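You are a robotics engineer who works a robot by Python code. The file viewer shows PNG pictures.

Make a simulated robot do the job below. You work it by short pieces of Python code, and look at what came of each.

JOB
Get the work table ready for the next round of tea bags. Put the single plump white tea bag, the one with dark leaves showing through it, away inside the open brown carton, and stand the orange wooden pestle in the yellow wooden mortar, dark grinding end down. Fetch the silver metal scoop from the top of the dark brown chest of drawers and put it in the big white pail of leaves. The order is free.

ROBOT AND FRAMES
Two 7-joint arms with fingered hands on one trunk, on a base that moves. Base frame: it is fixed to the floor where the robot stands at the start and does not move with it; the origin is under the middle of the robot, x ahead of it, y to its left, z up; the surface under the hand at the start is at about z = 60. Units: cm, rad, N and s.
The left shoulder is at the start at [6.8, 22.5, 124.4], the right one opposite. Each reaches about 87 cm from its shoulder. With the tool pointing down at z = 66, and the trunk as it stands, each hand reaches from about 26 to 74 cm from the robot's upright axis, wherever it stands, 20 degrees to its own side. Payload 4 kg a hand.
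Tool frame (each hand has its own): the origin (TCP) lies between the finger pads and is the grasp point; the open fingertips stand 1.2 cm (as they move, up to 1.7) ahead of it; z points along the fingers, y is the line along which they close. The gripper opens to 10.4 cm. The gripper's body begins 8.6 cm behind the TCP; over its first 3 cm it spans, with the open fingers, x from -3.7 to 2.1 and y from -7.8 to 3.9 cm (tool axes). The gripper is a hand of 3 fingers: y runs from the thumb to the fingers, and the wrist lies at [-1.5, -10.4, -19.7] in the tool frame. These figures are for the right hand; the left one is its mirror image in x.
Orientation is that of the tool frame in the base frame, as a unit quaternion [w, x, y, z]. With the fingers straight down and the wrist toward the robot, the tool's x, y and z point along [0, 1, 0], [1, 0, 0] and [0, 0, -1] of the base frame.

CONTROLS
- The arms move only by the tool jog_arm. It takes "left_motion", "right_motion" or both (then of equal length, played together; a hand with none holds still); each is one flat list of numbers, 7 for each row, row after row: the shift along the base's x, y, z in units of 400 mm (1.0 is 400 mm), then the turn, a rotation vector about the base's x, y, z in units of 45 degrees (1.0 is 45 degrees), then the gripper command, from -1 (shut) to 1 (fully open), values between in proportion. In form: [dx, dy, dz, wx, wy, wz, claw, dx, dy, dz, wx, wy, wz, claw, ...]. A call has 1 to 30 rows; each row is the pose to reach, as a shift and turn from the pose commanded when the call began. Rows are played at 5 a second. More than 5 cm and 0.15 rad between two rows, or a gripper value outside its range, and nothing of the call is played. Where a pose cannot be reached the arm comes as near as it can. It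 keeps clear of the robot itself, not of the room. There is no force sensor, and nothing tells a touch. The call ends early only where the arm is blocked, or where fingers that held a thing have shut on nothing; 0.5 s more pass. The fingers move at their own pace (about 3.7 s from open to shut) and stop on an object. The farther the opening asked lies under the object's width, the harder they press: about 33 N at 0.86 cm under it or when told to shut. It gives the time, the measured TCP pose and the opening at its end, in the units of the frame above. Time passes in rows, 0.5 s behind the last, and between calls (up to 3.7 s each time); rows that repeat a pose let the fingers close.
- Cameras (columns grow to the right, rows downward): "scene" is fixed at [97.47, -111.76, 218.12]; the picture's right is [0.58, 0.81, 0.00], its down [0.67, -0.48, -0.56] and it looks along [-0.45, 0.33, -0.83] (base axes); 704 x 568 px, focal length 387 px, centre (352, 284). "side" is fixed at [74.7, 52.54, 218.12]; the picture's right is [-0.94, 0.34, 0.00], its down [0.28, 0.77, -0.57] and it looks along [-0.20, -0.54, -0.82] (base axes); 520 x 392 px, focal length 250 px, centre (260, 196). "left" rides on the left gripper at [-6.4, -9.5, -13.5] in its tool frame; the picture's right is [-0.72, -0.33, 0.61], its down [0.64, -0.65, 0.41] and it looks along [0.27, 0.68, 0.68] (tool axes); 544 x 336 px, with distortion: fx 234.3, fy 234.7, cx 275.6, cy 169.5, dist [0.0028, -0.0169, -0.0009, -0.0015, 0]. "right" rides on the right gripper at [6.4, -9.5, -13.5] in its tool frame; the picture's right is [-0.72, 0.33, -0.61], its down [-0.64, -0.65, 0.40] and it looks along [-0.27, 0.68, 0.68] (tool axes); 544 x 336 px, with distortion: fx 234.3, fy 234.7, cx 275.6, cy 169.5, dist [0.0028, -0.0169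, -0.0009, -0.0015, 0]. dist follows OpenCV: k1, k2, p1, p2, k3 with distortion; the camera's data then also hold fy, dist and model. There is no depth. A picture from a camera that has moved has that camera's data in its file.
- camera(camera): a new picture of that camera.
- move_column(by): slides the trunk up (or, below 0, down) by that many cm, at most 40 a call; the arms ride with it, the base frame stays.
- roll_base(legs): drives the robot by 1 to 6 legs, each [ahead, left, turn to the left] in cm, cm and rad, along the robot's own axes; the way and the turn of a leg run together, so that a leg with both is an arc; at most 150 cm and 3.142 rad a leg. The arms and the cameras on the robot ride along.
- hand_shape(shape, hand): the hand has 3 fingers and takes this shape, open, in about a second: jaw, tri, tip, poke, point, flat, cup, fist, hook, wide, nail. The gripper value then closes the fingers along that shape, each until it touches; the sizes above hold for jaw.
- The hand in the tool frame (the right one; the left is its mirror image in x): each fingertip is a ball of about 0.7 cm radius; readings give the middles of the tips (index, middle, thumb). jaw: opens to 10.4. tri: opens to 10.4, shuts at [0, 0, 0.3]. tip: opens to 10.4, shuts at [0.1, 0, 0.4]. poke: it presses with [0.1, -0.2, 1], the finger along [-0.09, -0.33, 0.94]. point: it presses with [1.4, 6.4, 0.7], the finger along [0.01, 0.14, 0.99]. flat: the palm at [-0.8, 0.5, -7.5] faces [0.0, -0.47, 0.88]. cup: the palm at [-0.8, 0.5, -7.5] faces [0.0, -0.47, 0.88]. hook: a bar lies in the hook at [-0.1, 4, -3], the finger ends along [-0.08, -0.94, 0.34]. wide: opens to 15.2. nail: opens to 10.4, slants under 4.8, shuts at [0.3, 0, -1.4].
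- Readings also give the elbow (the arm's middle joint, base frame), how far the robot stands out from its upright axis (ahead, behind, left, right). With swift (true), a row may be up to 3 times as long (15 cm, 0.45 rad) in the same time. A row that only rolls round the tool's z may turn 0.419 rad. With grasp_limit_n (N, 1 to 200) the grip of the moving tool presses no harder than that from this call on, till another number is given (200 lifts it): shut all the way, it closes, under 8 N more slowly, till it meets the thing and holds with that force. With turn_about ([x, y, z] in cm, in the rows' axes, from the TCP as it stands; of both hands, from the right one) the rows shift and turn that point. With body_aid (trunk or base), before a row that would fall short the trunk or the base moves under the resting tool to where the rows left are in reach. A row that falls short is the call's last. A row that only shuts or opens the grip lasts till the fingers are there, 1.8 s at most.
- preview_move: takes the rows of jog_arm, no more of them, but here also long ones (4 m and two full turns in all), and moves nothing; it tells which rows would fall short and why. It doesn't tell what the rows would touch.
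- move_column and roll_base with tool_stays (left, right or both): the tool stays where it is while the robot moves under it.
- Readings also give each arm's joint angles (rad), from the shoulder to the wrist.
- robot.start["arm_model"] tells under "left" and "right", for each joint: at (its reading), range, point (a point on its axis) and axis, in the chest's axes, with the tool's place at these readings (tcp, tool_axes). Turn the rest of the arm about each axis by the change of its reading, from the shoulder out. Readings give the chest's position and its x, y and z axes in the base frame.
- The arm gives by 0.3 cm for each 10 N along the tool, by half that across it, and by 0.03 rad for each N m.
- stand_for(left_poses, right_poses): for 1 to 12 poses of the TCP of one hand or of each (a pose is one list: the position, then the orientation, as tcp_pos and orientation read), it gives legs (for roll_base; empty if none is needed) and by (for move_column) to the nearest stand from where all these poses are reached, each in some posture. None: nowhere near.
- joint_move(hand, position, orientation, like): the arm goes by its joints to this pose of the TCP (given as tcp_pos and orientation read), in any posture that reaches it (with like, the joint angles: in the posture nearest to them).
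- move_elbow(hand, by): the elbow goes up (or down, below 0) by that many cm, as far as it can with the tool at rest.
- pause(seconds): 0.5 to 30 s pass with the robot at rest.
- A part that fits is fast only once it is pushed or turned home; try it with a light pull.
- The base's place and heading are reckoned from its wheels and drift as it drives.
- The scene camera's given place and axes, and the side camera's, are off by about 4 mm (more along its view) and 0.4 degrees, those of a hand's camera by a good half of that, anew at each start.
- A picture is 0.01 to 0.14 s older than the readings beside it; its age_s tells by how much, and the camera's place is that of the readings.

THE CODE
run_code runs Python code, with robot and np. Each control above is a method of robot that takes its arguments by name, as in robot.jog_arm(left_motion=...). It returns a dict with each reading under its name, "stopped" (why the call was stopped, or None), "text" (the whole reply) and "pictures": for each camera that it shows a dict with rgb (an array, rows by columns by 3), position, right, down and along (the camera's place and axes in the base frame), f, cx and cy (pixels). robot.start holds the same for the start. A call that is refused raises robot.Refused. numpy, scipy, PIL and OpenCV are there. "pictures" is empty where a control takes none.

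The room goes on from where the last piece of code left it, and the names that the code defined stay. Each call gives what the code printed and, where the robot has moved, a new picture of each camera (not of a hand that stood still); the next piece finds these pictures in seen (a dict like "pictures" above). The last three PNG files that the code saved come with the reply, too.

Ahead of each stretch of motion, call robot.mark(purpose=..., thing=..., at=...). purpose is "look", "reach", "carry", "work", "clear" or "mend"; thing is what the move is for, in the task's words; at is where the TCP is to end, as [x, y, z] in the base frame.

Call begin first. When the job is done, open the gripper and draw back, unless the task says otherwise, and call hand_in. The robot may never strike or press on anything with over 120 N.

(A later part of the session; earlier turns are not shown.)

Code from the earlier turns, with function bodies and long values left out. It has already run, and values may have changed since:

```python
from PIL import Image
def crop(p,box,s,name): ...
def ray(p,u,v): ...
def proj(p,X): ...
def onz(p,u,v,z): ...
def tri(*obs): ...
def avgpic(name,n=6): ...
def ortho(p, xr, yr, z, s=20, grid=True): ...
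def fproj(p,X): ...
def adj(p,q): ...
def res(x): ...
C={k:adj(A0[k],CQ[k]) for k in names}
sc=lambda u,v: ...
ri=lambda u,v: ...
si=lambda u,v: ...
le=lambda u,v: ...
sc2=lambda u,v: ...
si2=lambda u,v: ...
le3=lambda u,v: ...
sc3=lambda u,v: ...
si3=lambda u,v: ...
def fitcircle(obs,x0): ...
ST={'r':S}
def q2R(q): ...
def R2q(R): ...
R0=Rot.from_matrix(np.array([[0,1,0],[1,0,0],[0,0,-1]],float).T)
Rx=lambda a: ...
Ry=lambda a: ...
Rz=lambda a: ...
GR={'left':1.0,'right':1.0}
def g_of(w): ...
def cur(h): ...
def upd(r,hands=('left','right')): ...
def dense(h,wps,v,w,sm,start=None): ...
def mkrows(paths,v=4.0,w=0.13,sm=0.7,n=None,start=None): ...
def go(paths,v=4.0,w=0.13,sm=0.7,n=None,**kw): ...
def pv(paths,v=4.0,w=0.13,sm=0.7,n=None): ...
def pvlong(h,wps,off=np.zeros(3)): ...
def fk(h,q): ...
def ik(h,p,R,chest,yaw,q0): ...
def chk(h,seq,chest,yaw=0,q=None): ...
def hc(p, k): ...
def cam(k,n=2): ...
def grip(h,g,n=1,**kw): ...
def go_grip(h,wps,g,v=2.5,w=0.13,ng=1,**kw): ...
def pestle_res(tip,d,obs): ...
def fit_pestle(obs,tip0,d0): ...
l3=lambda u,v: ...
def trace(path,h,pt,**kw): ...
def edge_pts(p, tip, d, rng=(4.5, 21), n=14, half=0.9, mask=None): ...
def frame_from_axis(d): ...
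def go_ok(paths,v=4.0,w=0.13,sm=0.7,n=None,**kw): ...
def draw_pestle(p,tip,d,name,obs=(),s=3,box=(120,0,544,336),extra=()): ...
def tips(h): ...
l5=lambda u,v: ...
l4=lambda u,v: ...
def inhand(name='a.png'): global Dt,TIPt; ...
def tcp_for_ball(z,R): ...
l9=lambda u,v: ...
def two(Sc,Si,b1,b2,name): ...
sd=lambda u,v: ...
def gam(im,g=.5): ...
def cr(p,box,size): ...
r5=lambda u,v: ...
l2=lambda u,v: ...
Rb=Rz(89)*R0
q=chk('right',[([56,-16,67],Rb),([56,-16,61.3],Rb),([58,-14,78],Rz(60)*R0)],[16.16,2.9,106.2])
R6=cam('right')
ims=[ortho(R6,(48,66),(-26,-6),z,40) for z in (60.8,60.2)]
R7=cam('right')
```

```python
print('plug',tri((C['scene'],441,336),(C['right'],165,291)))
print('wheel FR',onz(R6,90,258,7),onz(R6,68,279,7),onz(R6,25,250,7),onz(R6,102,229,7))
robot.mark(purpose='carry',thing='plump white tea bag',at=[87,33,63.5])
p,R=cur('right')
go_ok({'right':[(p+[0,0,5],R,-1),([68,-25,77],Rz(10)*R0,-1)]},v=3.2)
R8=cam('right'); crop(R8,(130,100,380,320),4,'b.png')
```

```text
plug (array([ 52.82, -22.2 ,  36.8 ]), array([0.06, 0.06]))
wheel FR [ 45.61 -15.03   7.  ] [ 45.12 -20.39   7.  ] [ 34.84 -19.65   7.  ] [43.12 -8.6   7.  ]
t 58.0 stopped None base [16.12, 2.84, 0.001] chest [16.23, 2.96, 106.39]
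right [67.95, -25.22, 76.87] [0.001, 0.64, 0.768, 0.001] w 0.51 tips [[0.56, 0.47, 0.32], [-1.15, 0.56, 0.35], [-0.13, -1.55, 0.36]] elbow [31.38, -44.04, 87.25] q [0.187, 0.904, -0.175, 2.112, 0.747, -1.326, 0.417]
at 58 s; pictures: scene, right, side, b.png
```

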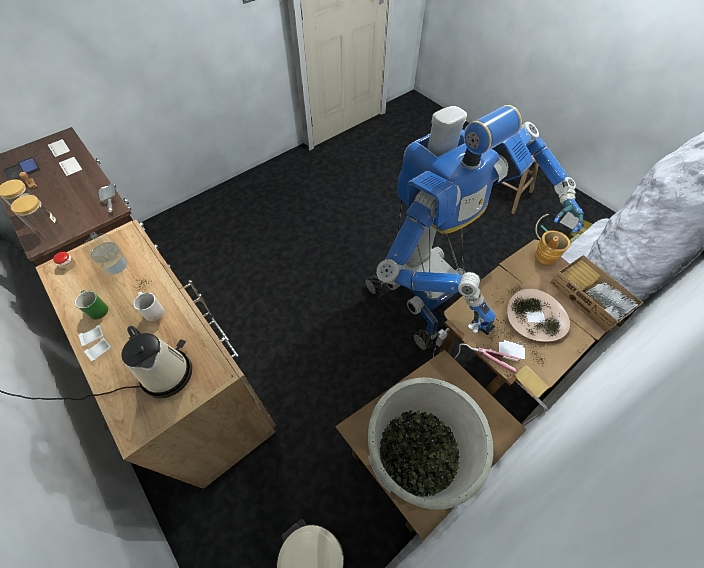

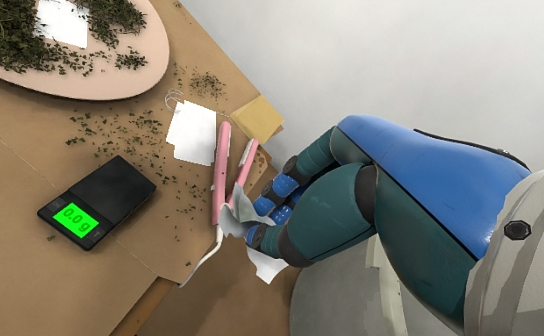

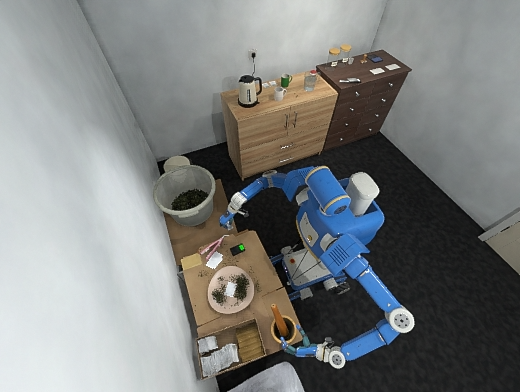

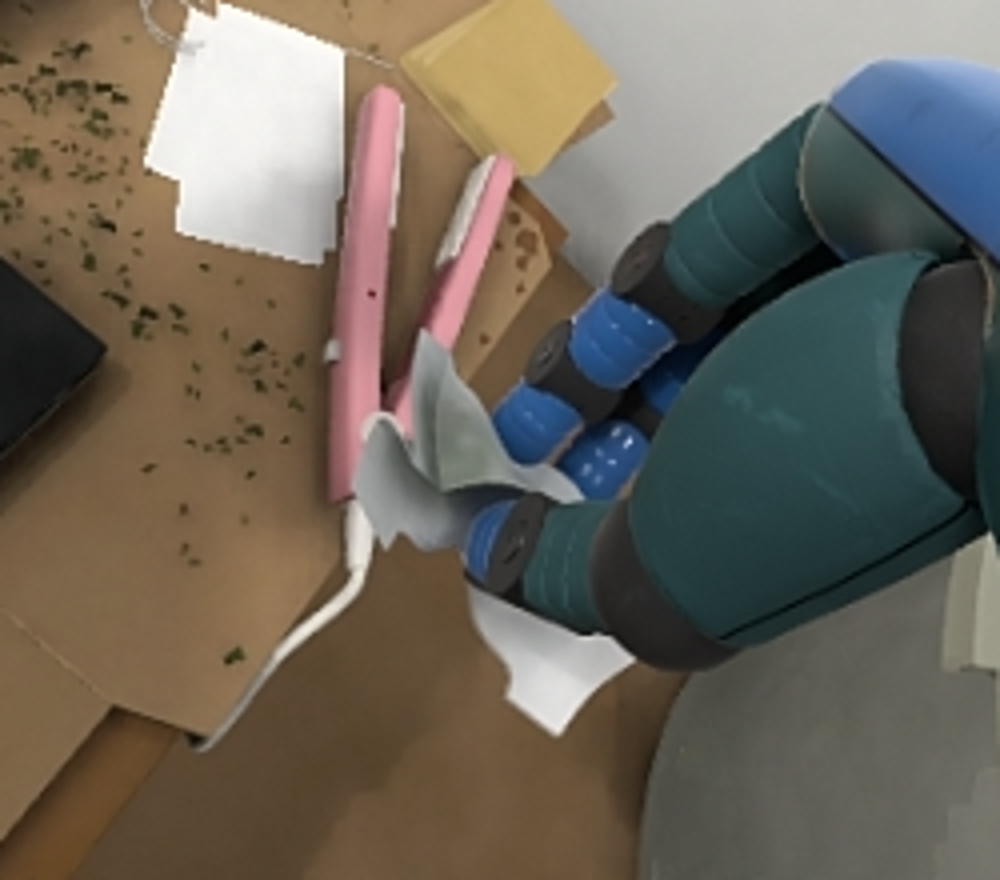

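```python
def leg_to(x,y,hd,frm=None):
    x0,y0,h0=frm if frm is not None else ST['r']['robot x, y, heading']
    th=np.radians(hd)-h0; a=-(h0+th/2); d=np.array([x-x0,y-y0])
    v=np.array([[np.cos(a),-np.sin(a)],[np.sin(a),np.cos(a)]])@d/np.sinc(th/2/np.pi)
    return [float(v[0]),float(v[1]),float(th)]
robot.mark(purpose='carry',thing='plump white tea bag',at=[87,33,63.5])
lg=leg_to(16,15,35); print(lg)
upd(robot.roll_base(legs=[lg]))
R9=cam('right'); crop(R9,(0,0,400,336),3,'b.png')
Rc=Rz(-2)*R0
path={'right':[([85,30,77],Rz(8)*R0,-1),([86.8,33,73.5],Rc,-1)]}
pv(path)
ims=[ortho(p,(48,103),(10,50),z,14) for p,z in [(R9,60.3),(R9,70),(C['left'],70)]]
Image.fromarray(np.hstack(ims)).save('a.png')
```

```text
[3.6035388085454345, 11.813742305822505, 0.6098652381980153]
t 60.9 stopped None base [16.07, 14.71, 0.597] chest [16.09, 15.18, 106.24]
left [25.48, 70.97, 81.43] [0.557, 0.276, 0.756, -0.205] w 7.76 tips [[-0.61, 4.62, 0.36], [1.12, 4.51, 0.43], [0.02, -4.7, 0.33]] elbow [-16.73, 55.42, 100.21] q [-0.74, 1.262, 0.209, 1.812, -0.134, 0.675, 2.555]
right [74.57, 21.1, 76.82] [0.0, 0.384, 0.923, 0.004] w 0.51 tips [[0.56, 0.47, 0.32], [-1.04, 0.51, 0.38], [0.15, -1.67, 0.36]] elbow [55.11, -15.35, 87.09] q [0.182, 0.902, -0.171, 2.11, 0.749, -1.319, 0.415]
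{'right_motion': 9}
every row is in reach
right fingertips at the last pose, as now bent (base frame): [[87.5, 33.4, 73.1], [87.4, 31.7, 73.1], [85.4, 33.0, 73.2]]
at 62 s; pictures: scene, right, left, side, b.png, a.png
```

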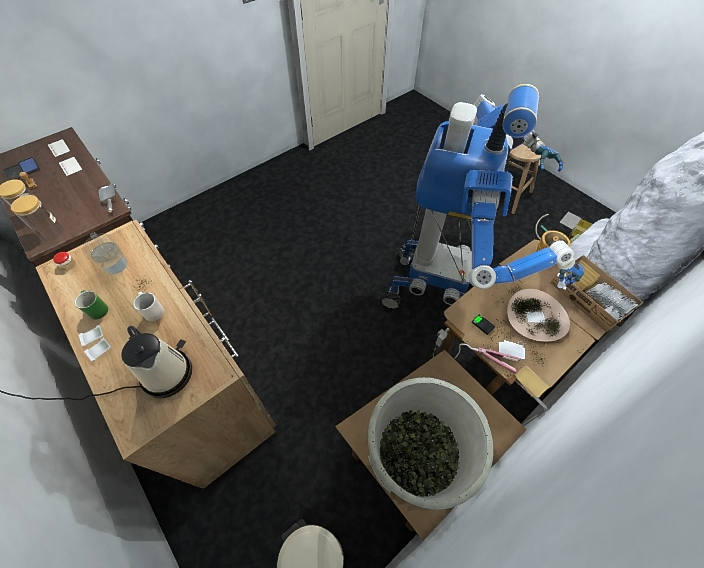

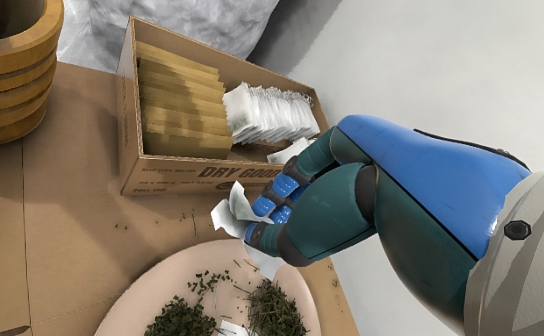

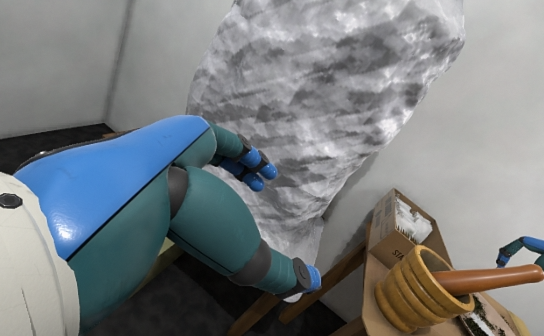

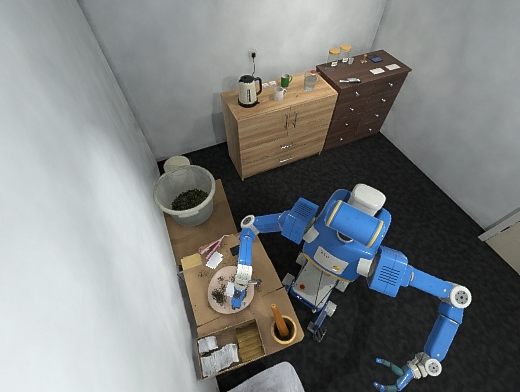

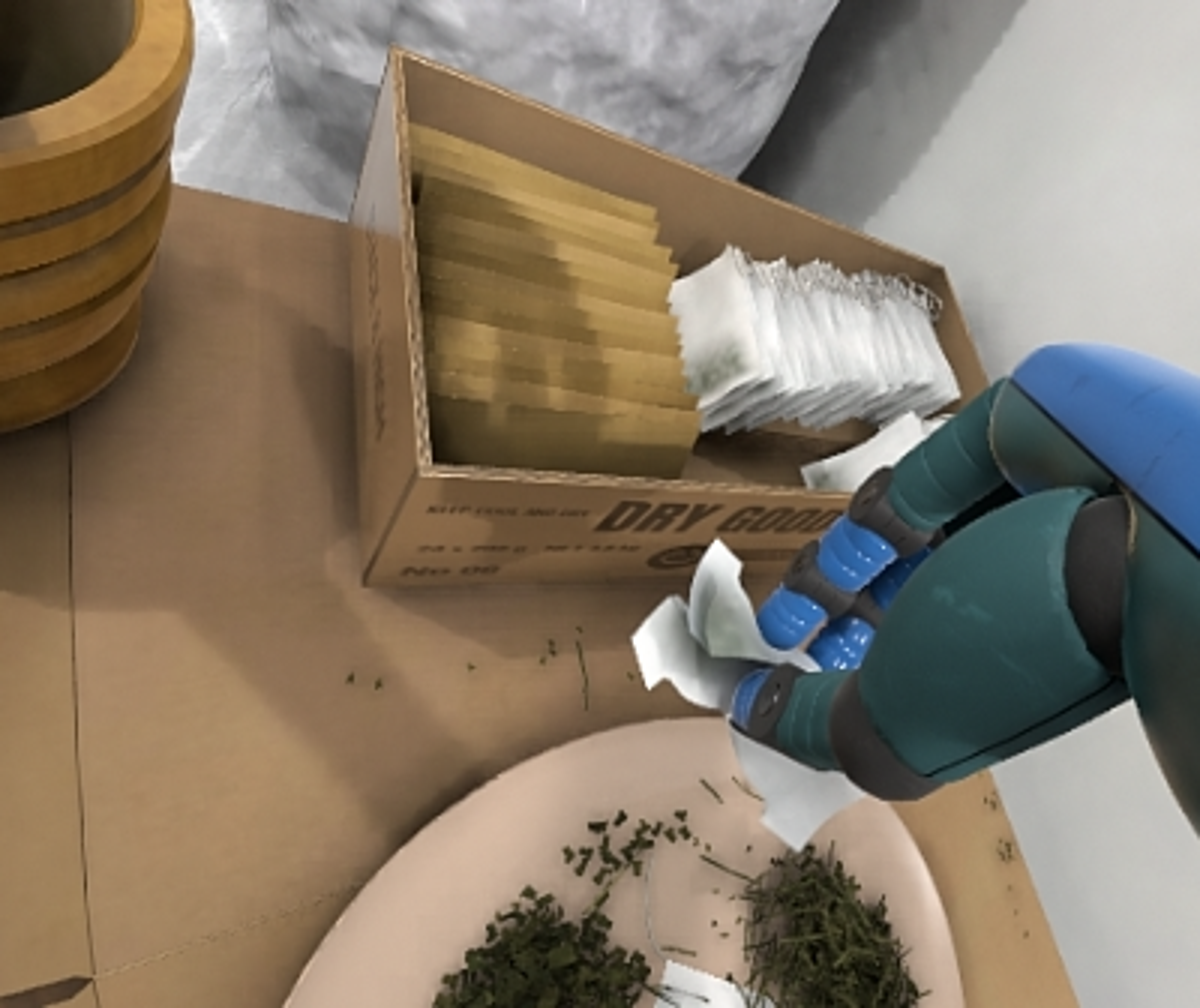

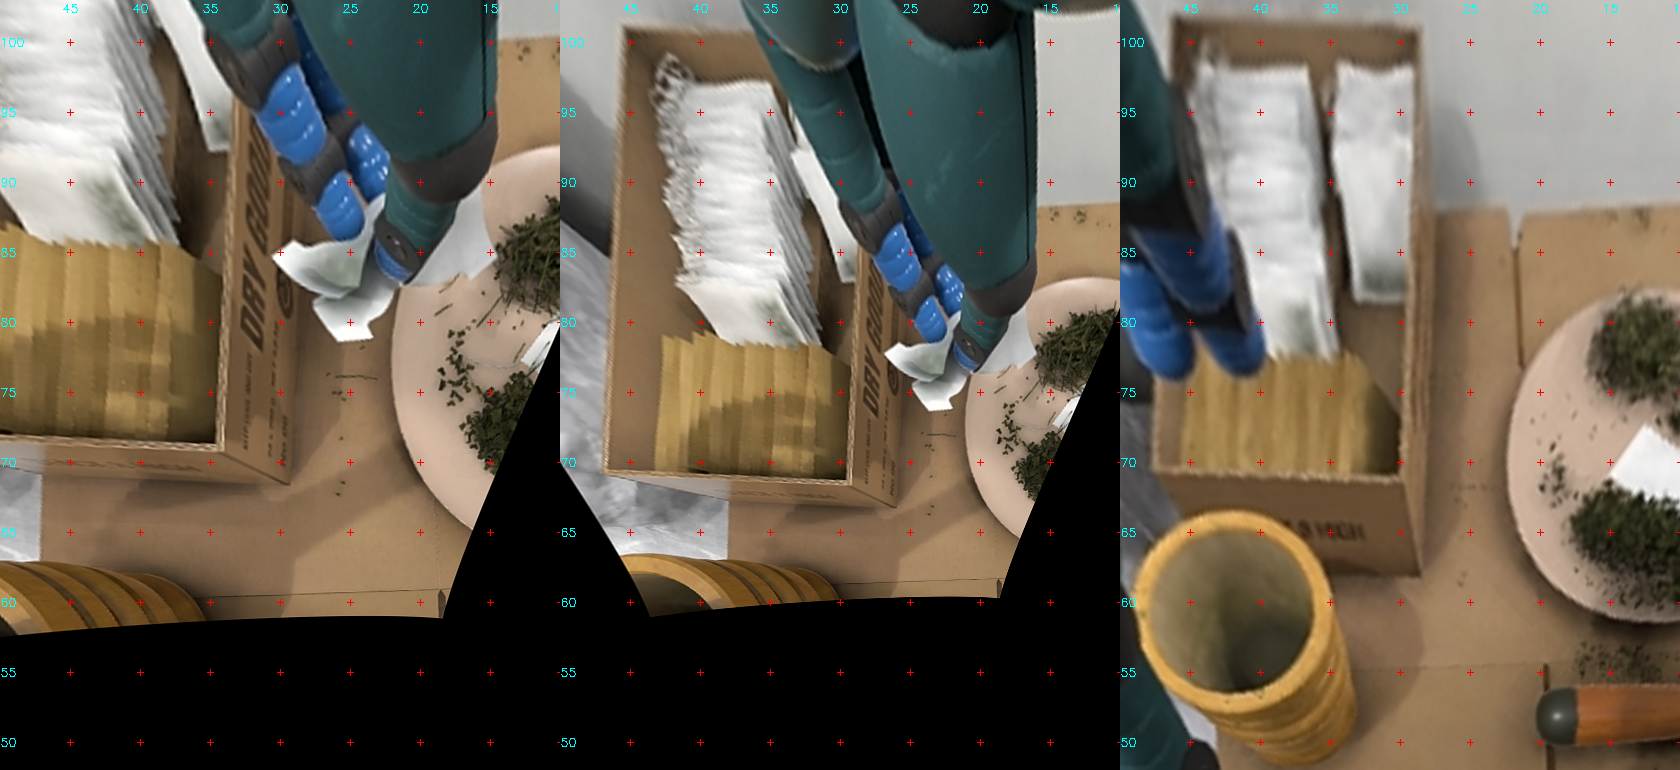

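```python
robot.mark(purpose='carry',thing='plump white tea bag',at=[86.5,32.8,63.5])
Rc=Rz(12)*R0
go_ok({'right':[([85,31,76.5],Rz(16)*R0,-1),([86.5,32.8,73.5],Rc,-1)]},v=3.2)
R10=cam('right'); crop(R10,(0,0,400,336),3,'b.png')
Sc=cam('scene');Si=cam('side'); two(Sc,Si,(510,205,650,345),(190,280,300,390),'c.png')
ims=[ortho(R10,(72,103),(22,48),z,22) for z in (60.8,66,70)]
Image.fromarray(np.hstack(ims)).save('a.png')
```

```text
t 64.7 stopped None base [16.07, 14.7, 0.597] chest [16.14, 15.23, 106.24]
right [86.8, 32.69, 73.62] [0.0, 0.63, 0.777, 0.001] w 0.5 tips [[0.65, 0.45, 0.29], [-1.15, 0.54, 0.43], [-0.13, -1.54, 0.3]] elbow [60.38, 1.88, 86.53] q [0.651, 0.548, -0.396, 1.468, 0.272, -1.424, 0.845]
at 66 s; pictures: scene, right, side, b.png, c.png, a.png
```

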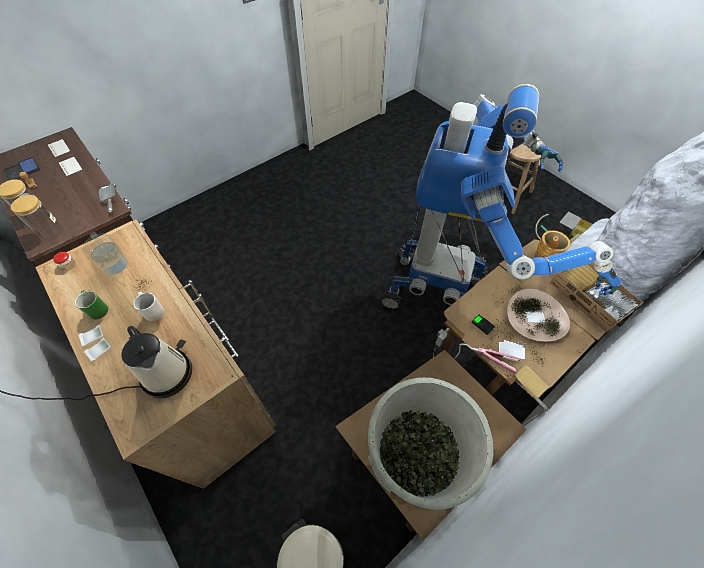

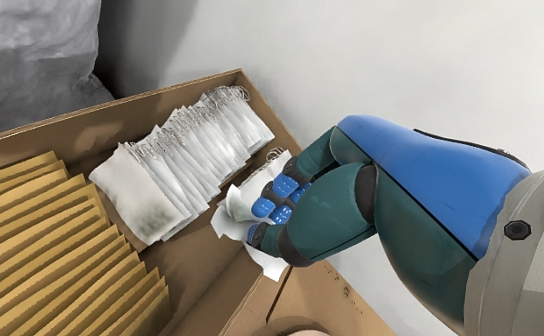

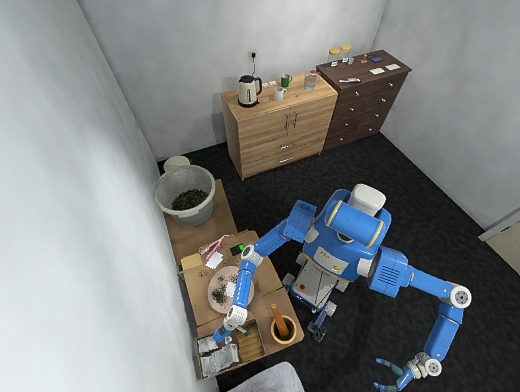

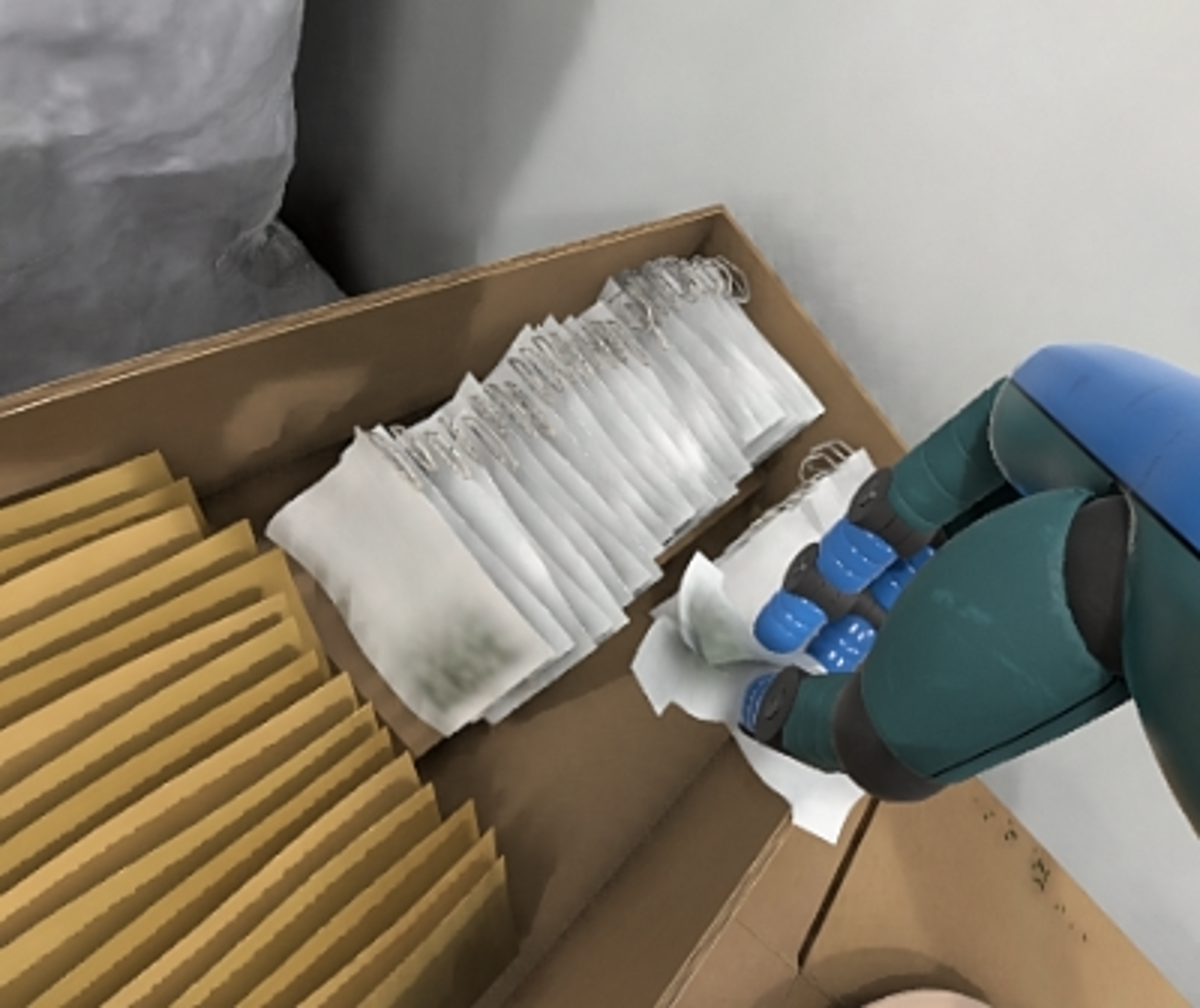

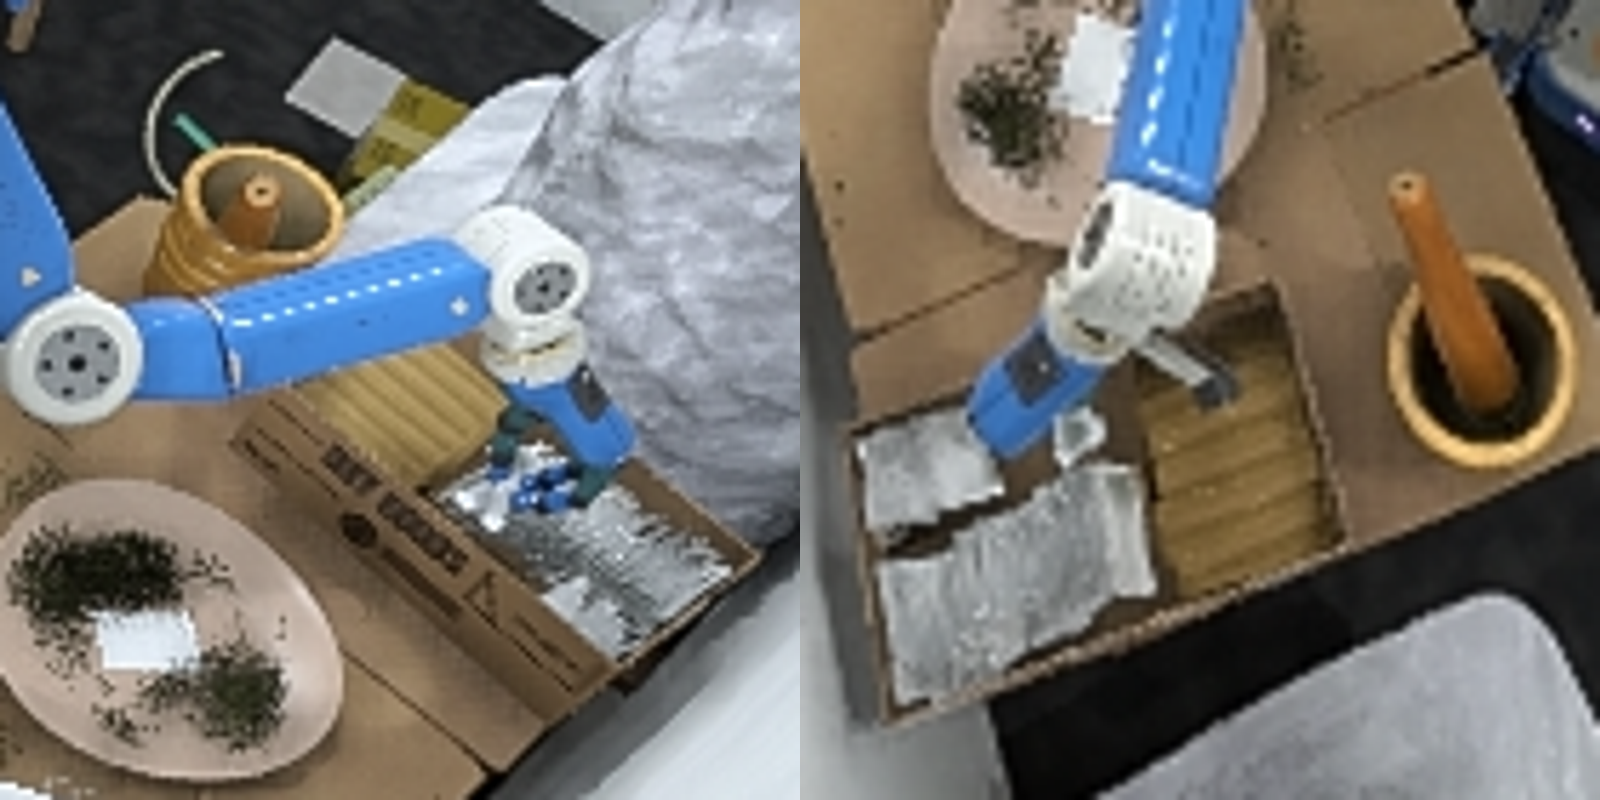

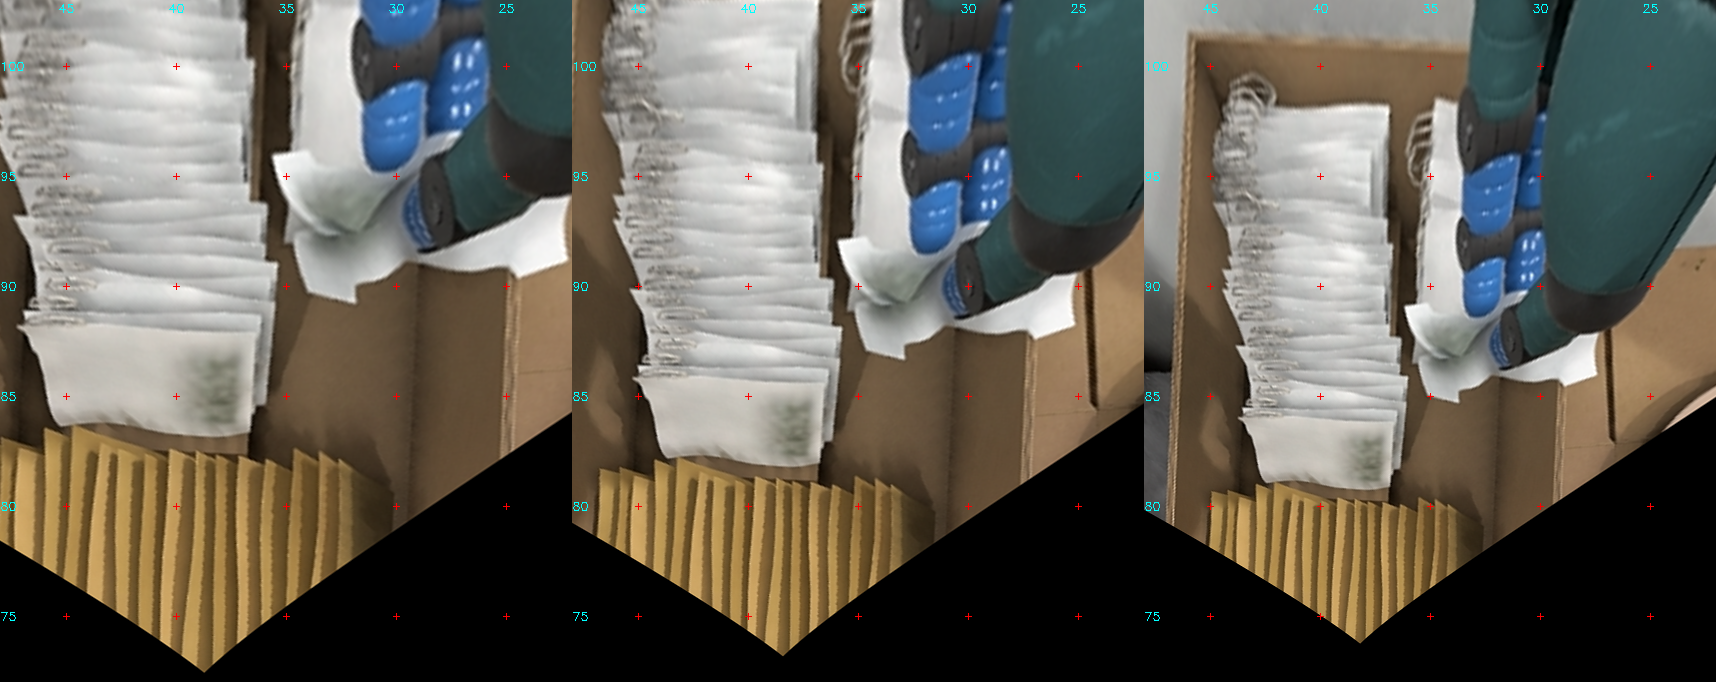

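```python
Rc2=Rz(5)*R0
robot.mark(purpose='carry',thing='plump white tea bag',at=[87.4,32.75,63.5])
go_ok({'right':[([87.2,33.5,71.3],Rz(10)*R0,-1),([87.4,33.3,69.3],Rz(8)*R0,-1),([87.4,32.75,67.5],Rc2,-1),([87.4,32.75,63.5],Rc2,-1)]},v=1.6,sm=.4)
R11=cam('right'); crop(R11,(60,60,400,336),3,'b.png')
Sc=cam('scene');Si=cam('side'); two(Sc,Si,(540,235,650,345),(190,305,275,390),'c.png')
```

```text
t 68.1 stopped None base [16.07, 14.7, 0.597] chest [15.99, 15.12, 106.24]
right [87.29, 32.72, 63.46] [-0.001, 0.675, 0.738, -0.002] w 0.5 tips [[0.65, 0.45, 0.29], [-1.15, 0.54, 0.43], [-0.13, -1.54, 0.3]] elbow [58.07, 4.37, 84.22] q [0.613, 0.436, -0.445, 1.218, 0.119, -1.234, 0.983]
at 69 s; pictures: scene, right, side, b.png, c.png
```

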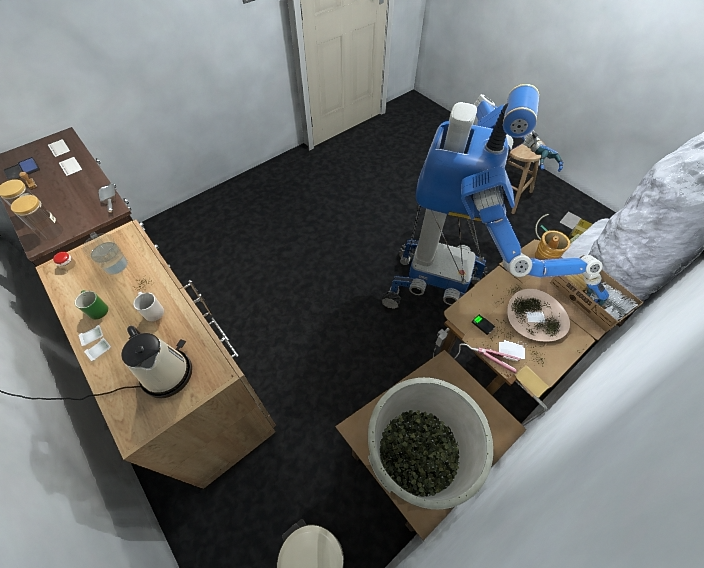

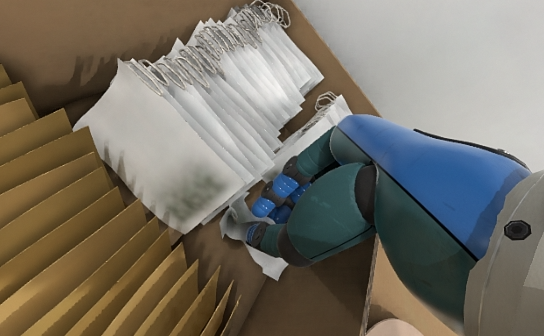

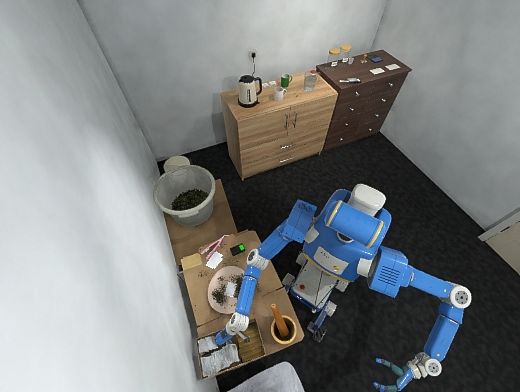

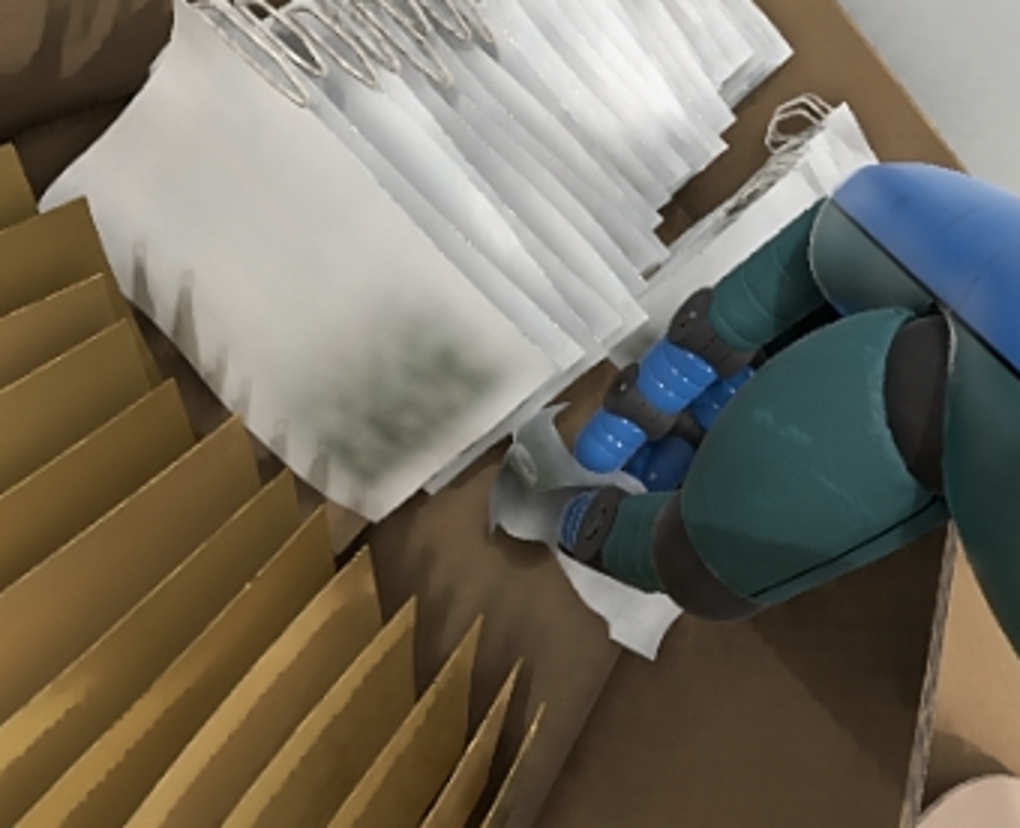

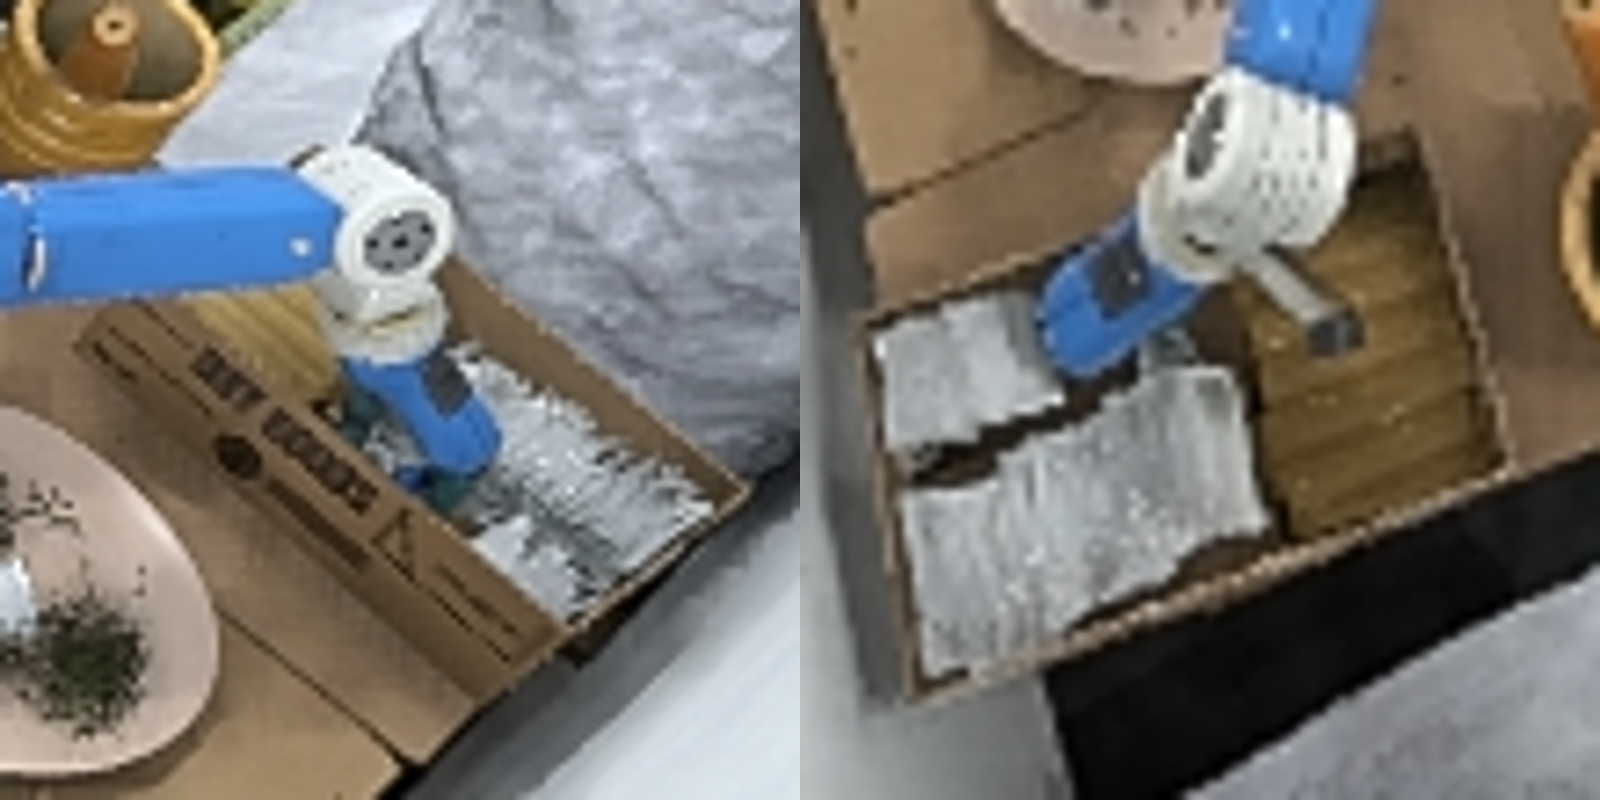

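```python
robot.mark(purpose='clear',thing='plump white tea bag',at=[87.3,32.7,76])
p,R=cur('right'); g=g_of(5.6); GR['right']=g
rows=[0,0,-.4/40,0,0,0,g]*2+mkrows({'right':[(p+[0,0,12.5],R,g)]},v=2.5)['right_motion']
upd(robot.jog_arm(right_motion=rows,grasp_limit_n=200),['right'])
R12=cam('right'); crop(R12,(60,60,400,336),3,'b.png')
Sc=cam('scene');Si=cam('side'); two(Sc,Si,(85,170,135,220),(330,60,370,100),'c.png')
ims=[ortho(p,(-100,-55),(-145,-112),88.5,20) for p in (Sc,Si)]
Image.fromarray(np.hstack(ims)).save('a.png')
```

```text
t 71.3 stopped None base [16.07, 14.7, 0.597] chest [15.99, 15.12, 106.24]
right [87.21, 32.7, 75.96] [-0.001, 0.675, 0.738, 0.0] w 5.42 tips [[0.62, 3.55, 0.34], [-1.11, 3.58, 0.43], [-0.04, -3.67, 0.27]] elbow [60.85, 3.38, 87.1] q [0.698, 0.524, -0.372, 1.457, 0.22, -1.529, 0.918]
at 71 s; pictures: scene, right, side, b.png, c.png, a.png
```

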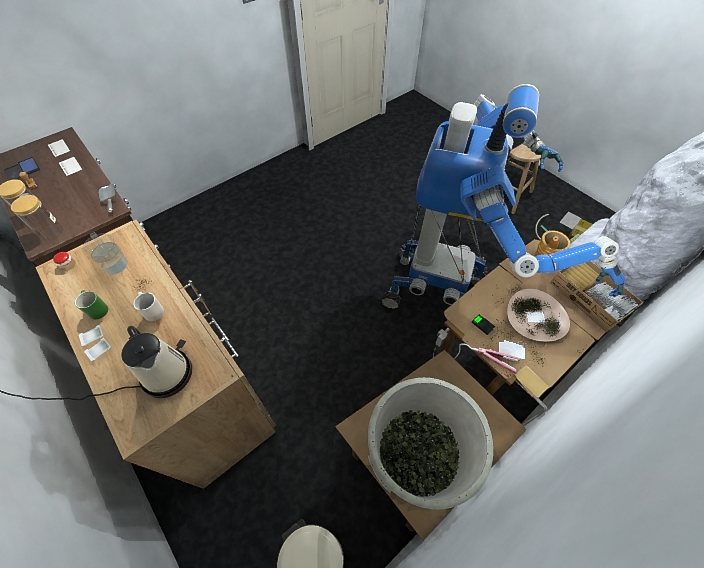

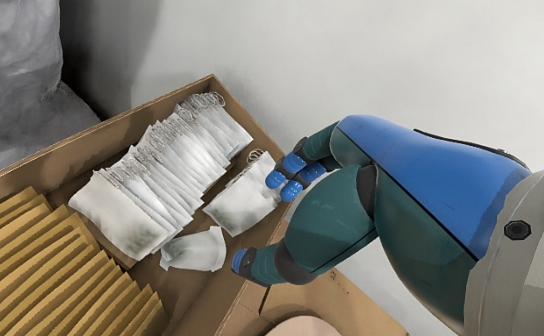

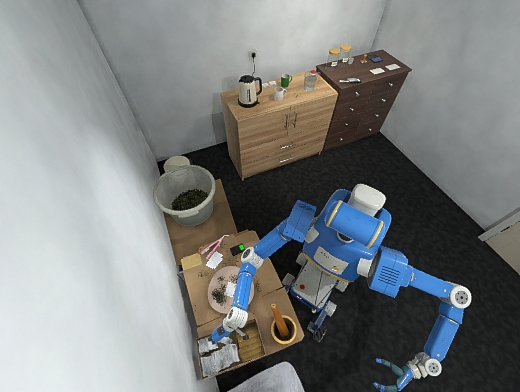

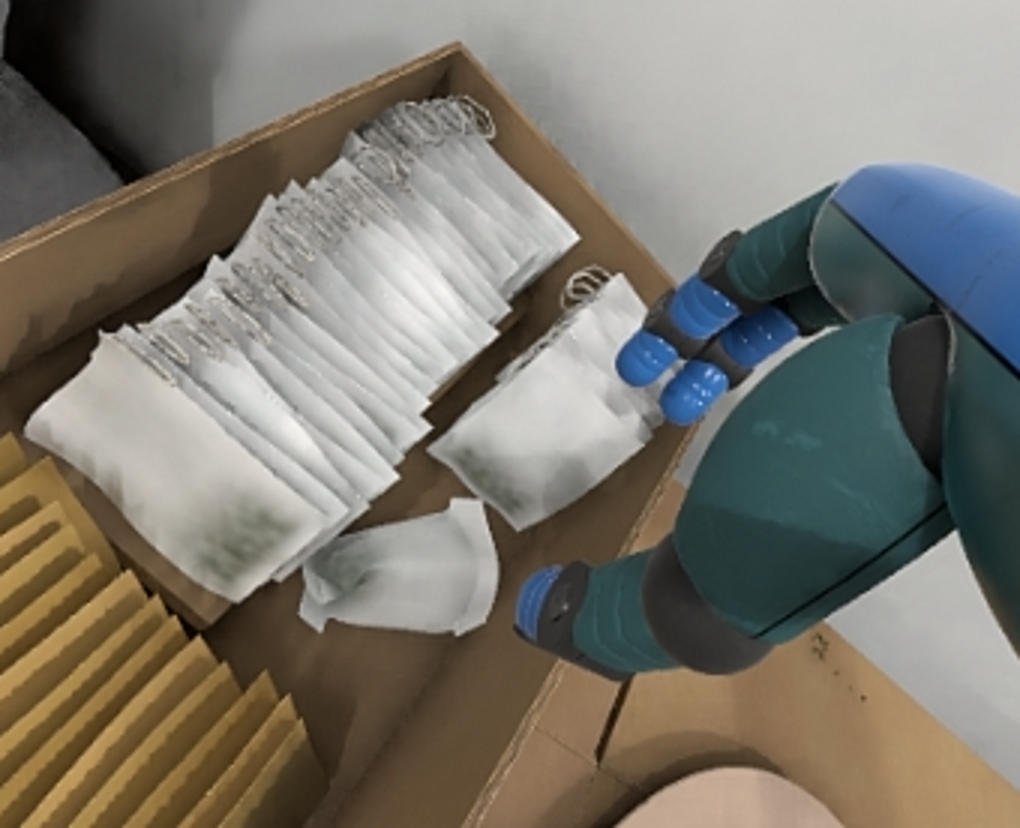

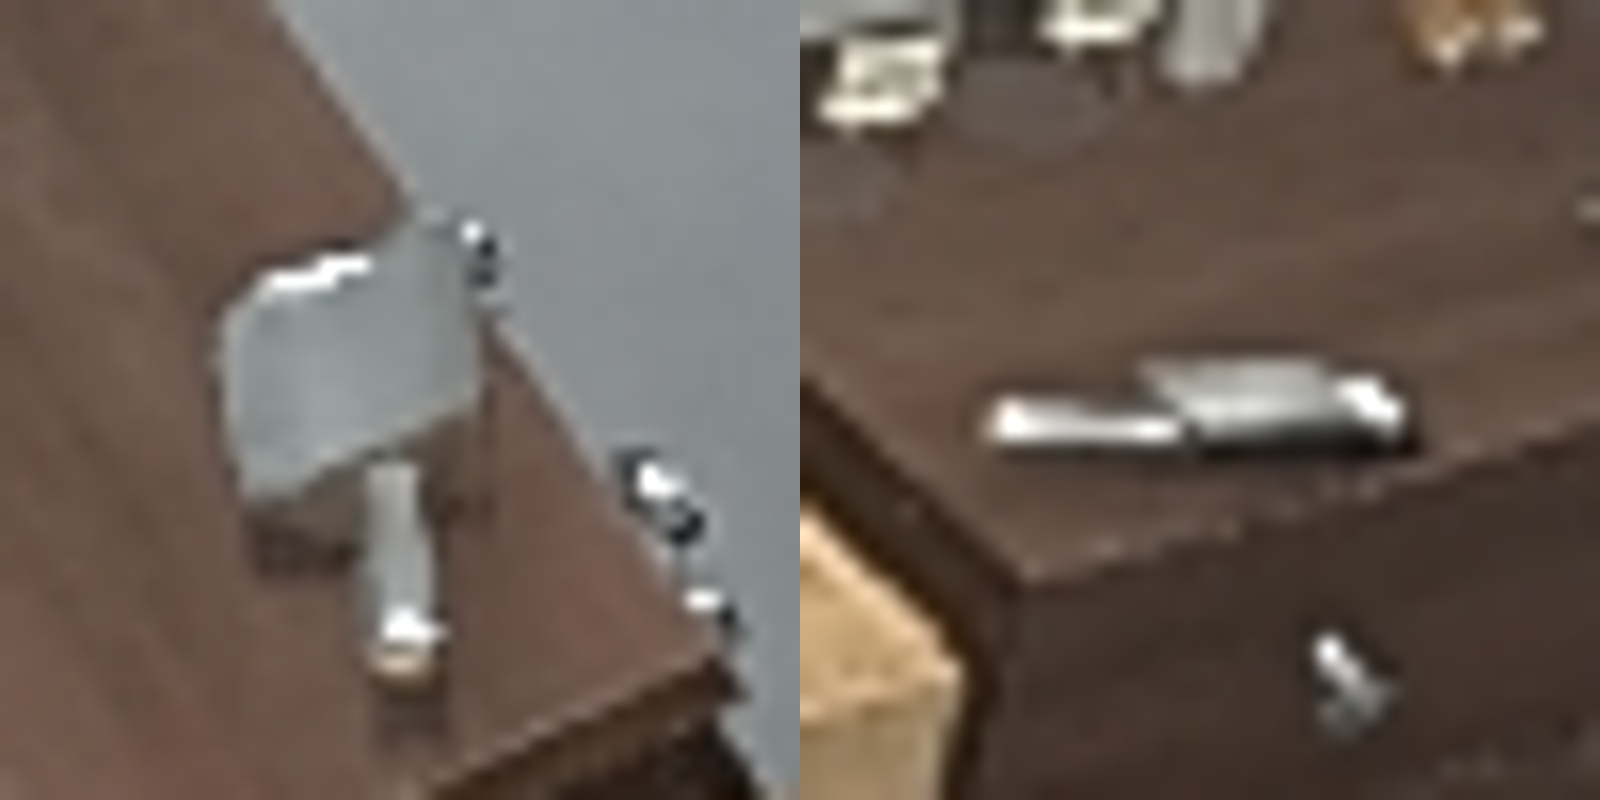

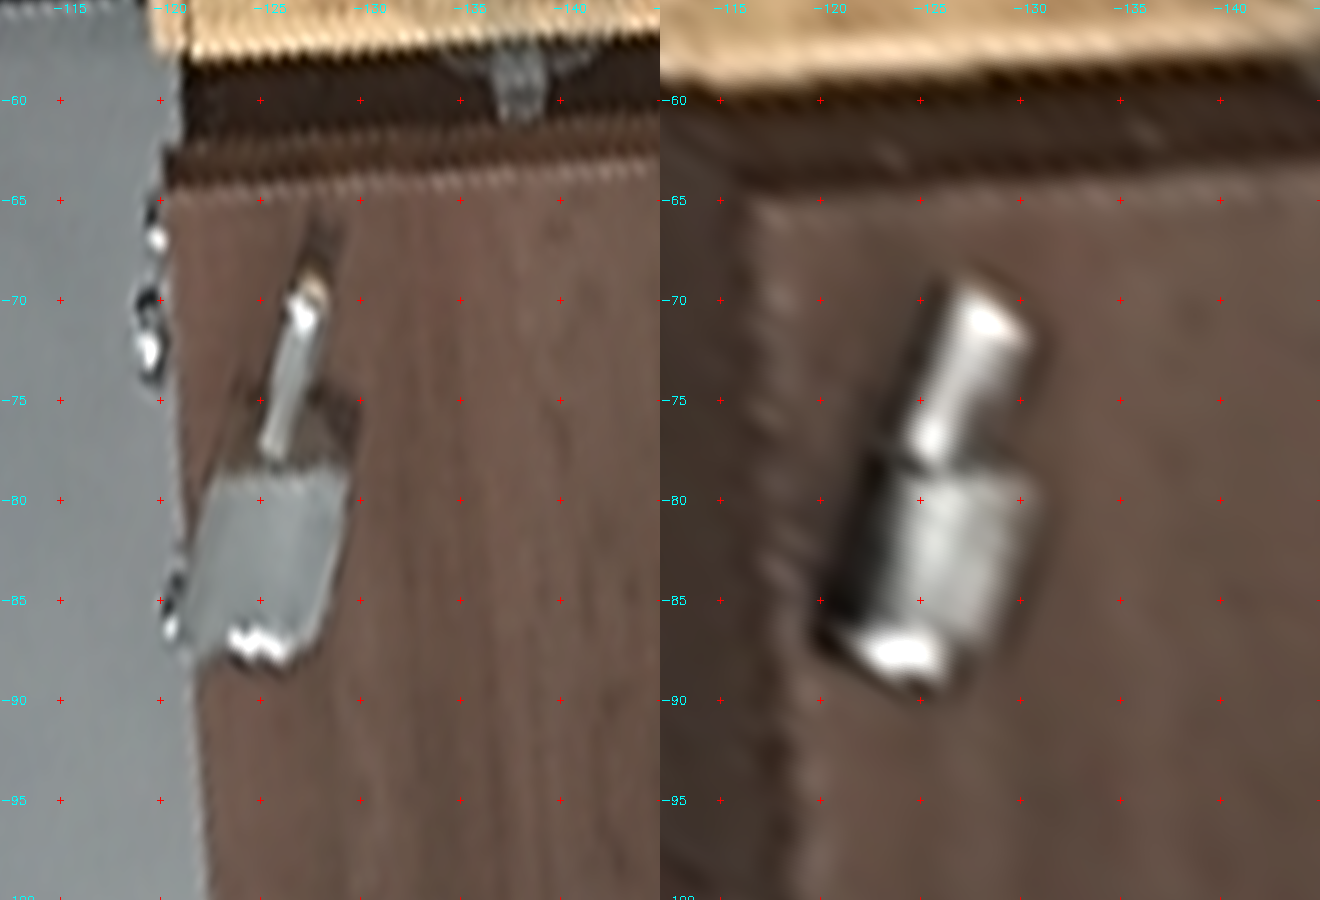

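```python
print('sideboard',onz(C['scene'],243,376,82),onz(C['scene'],137,220,82),onz(C['scene'],276,431,0))
print('handles',tri((C['scene'],235,357),(C['side'],281,148)))
print('kettle',tri((C['scene'],142,347),(C['side'],246,79)),'mug',tri((C['scene'],145,301),(C['side'],279,89)),'glass',tri((C['scene'],104,252),(C['side'],311,74)))
print('trash',tri((C['scene'],310,556),(C['side'],177,165)))
def simlegs(legs,frm):
    x,y,h=frm; out=[]
    for a,l,t in legs:
        for i in range(40):
            hm=h+t/80; x+=(a*np.cos(hm)-l*np.sin(hm))/40; y+=(a*np.sin(hm)+l*np.cos(hm))/40; h+=t/40; out.append((x,y,h))
    return np.array(out)
def line(a,b,n=30): return np.linspace(a,b,n)
OB={'legR':np.array([[52,-21.],[57,-20]]),'legL':np.array([[53,39.],[53,43]]),'stand':line([59,-93],[61,-35]),'side':np.vstack([line([-150,-122],[24,-111],60),line([24,-111],[27,-160])])}
def clear(legs,frm,hands):
    T=simlegs(legs,frm); res={}
    for k,P in OB.items():
        m=1e9
        for x,y,h in T:
            Q=(P-[x,y])@np.array([[np.cos(h),-np.sin(h)],[np.sin(h),np.cos(h)]]); m=min(m,np.linalg.norm(np.maximum(np.abs(Q)-[30.5,25],0),axis=1).min())
        res[k]=round(float(m),1)
    print(np.array(legs),res)
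    for x,y,h in T[7::8]:
        M=np.array([[np.cos(h),-np.sin(h)],[np.sin(h),np.cos(h)]]); print(np.array([x,y,np.degrees(h)]).round(),*[(M@a+[x,y]).round() for a in hands])
def legs_via(pts):
    f=list(ST['r']['robot x, y, heading']); L=[]
    for x,y,h in pts: L.append(leg_to(x,y,h,f)); f=[x,y,np.radians(h)]
    return L
LG=legs_via([(-38,-22,-20),(-53,-75,-90)])
clear(LG,ST['r']['robot x, y, heading'],[(46,43),(53,-24)])
```

```text
sideboard [  33.69 -114.28   82.  ] [ -64.82 -119.88   82.  ] [  33.45 -115.39    0.  ]
handles (array([  -5.18, -114.16,   34.63]), array([4.7, 4.7]))
kettle (array([  17.65, -135.38,  104.68]), array([0.53, 0.53])) mug (array([ -10.03, -130.76,   92.1 ]), array([0.08, 0.08])) glass (array([ -41.92, -136.07,   95.28]), array([1.63, 1.63]))
trash (array([  92.91, -126.85,   37.61]), array([0.81, 0.81]))
[[-60.42 -30.87  -0.95]
 [ 37.07 -45.46  -1.22]] {'legR': 12.2, 'legL': 15.2, 'stand': 27.8, 'side': 8.9}
[ 8.  3. 23.] [34. 61.] [67.  2.]
[-1. -6. 13.] [34. 46.] [ 56. -18.]
[-12. -14.   2.] [32. 31.] [ 41. -36.]
[-25. -19.  -9.] [27. 16.] [ 24. -51.]
[-38. -22. -20.] [20.  3.] [  4. -63.]
[-36. -33. -34.] [ 27. -24.] [ -5. -83.]
[-36. -45. -48.] [ 27. -51.] [ -18. -101.]
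[-39. -56. -62.] [ 20. -77.] [ -35. -114.]
[-45. -67. -76.] [   8. -101.] [ -55. -124.]
[-53. -75. -90.] [ -10. -121.] [ -77. -128.]
at 71 s; pictures: none, as the robot has not moved
```

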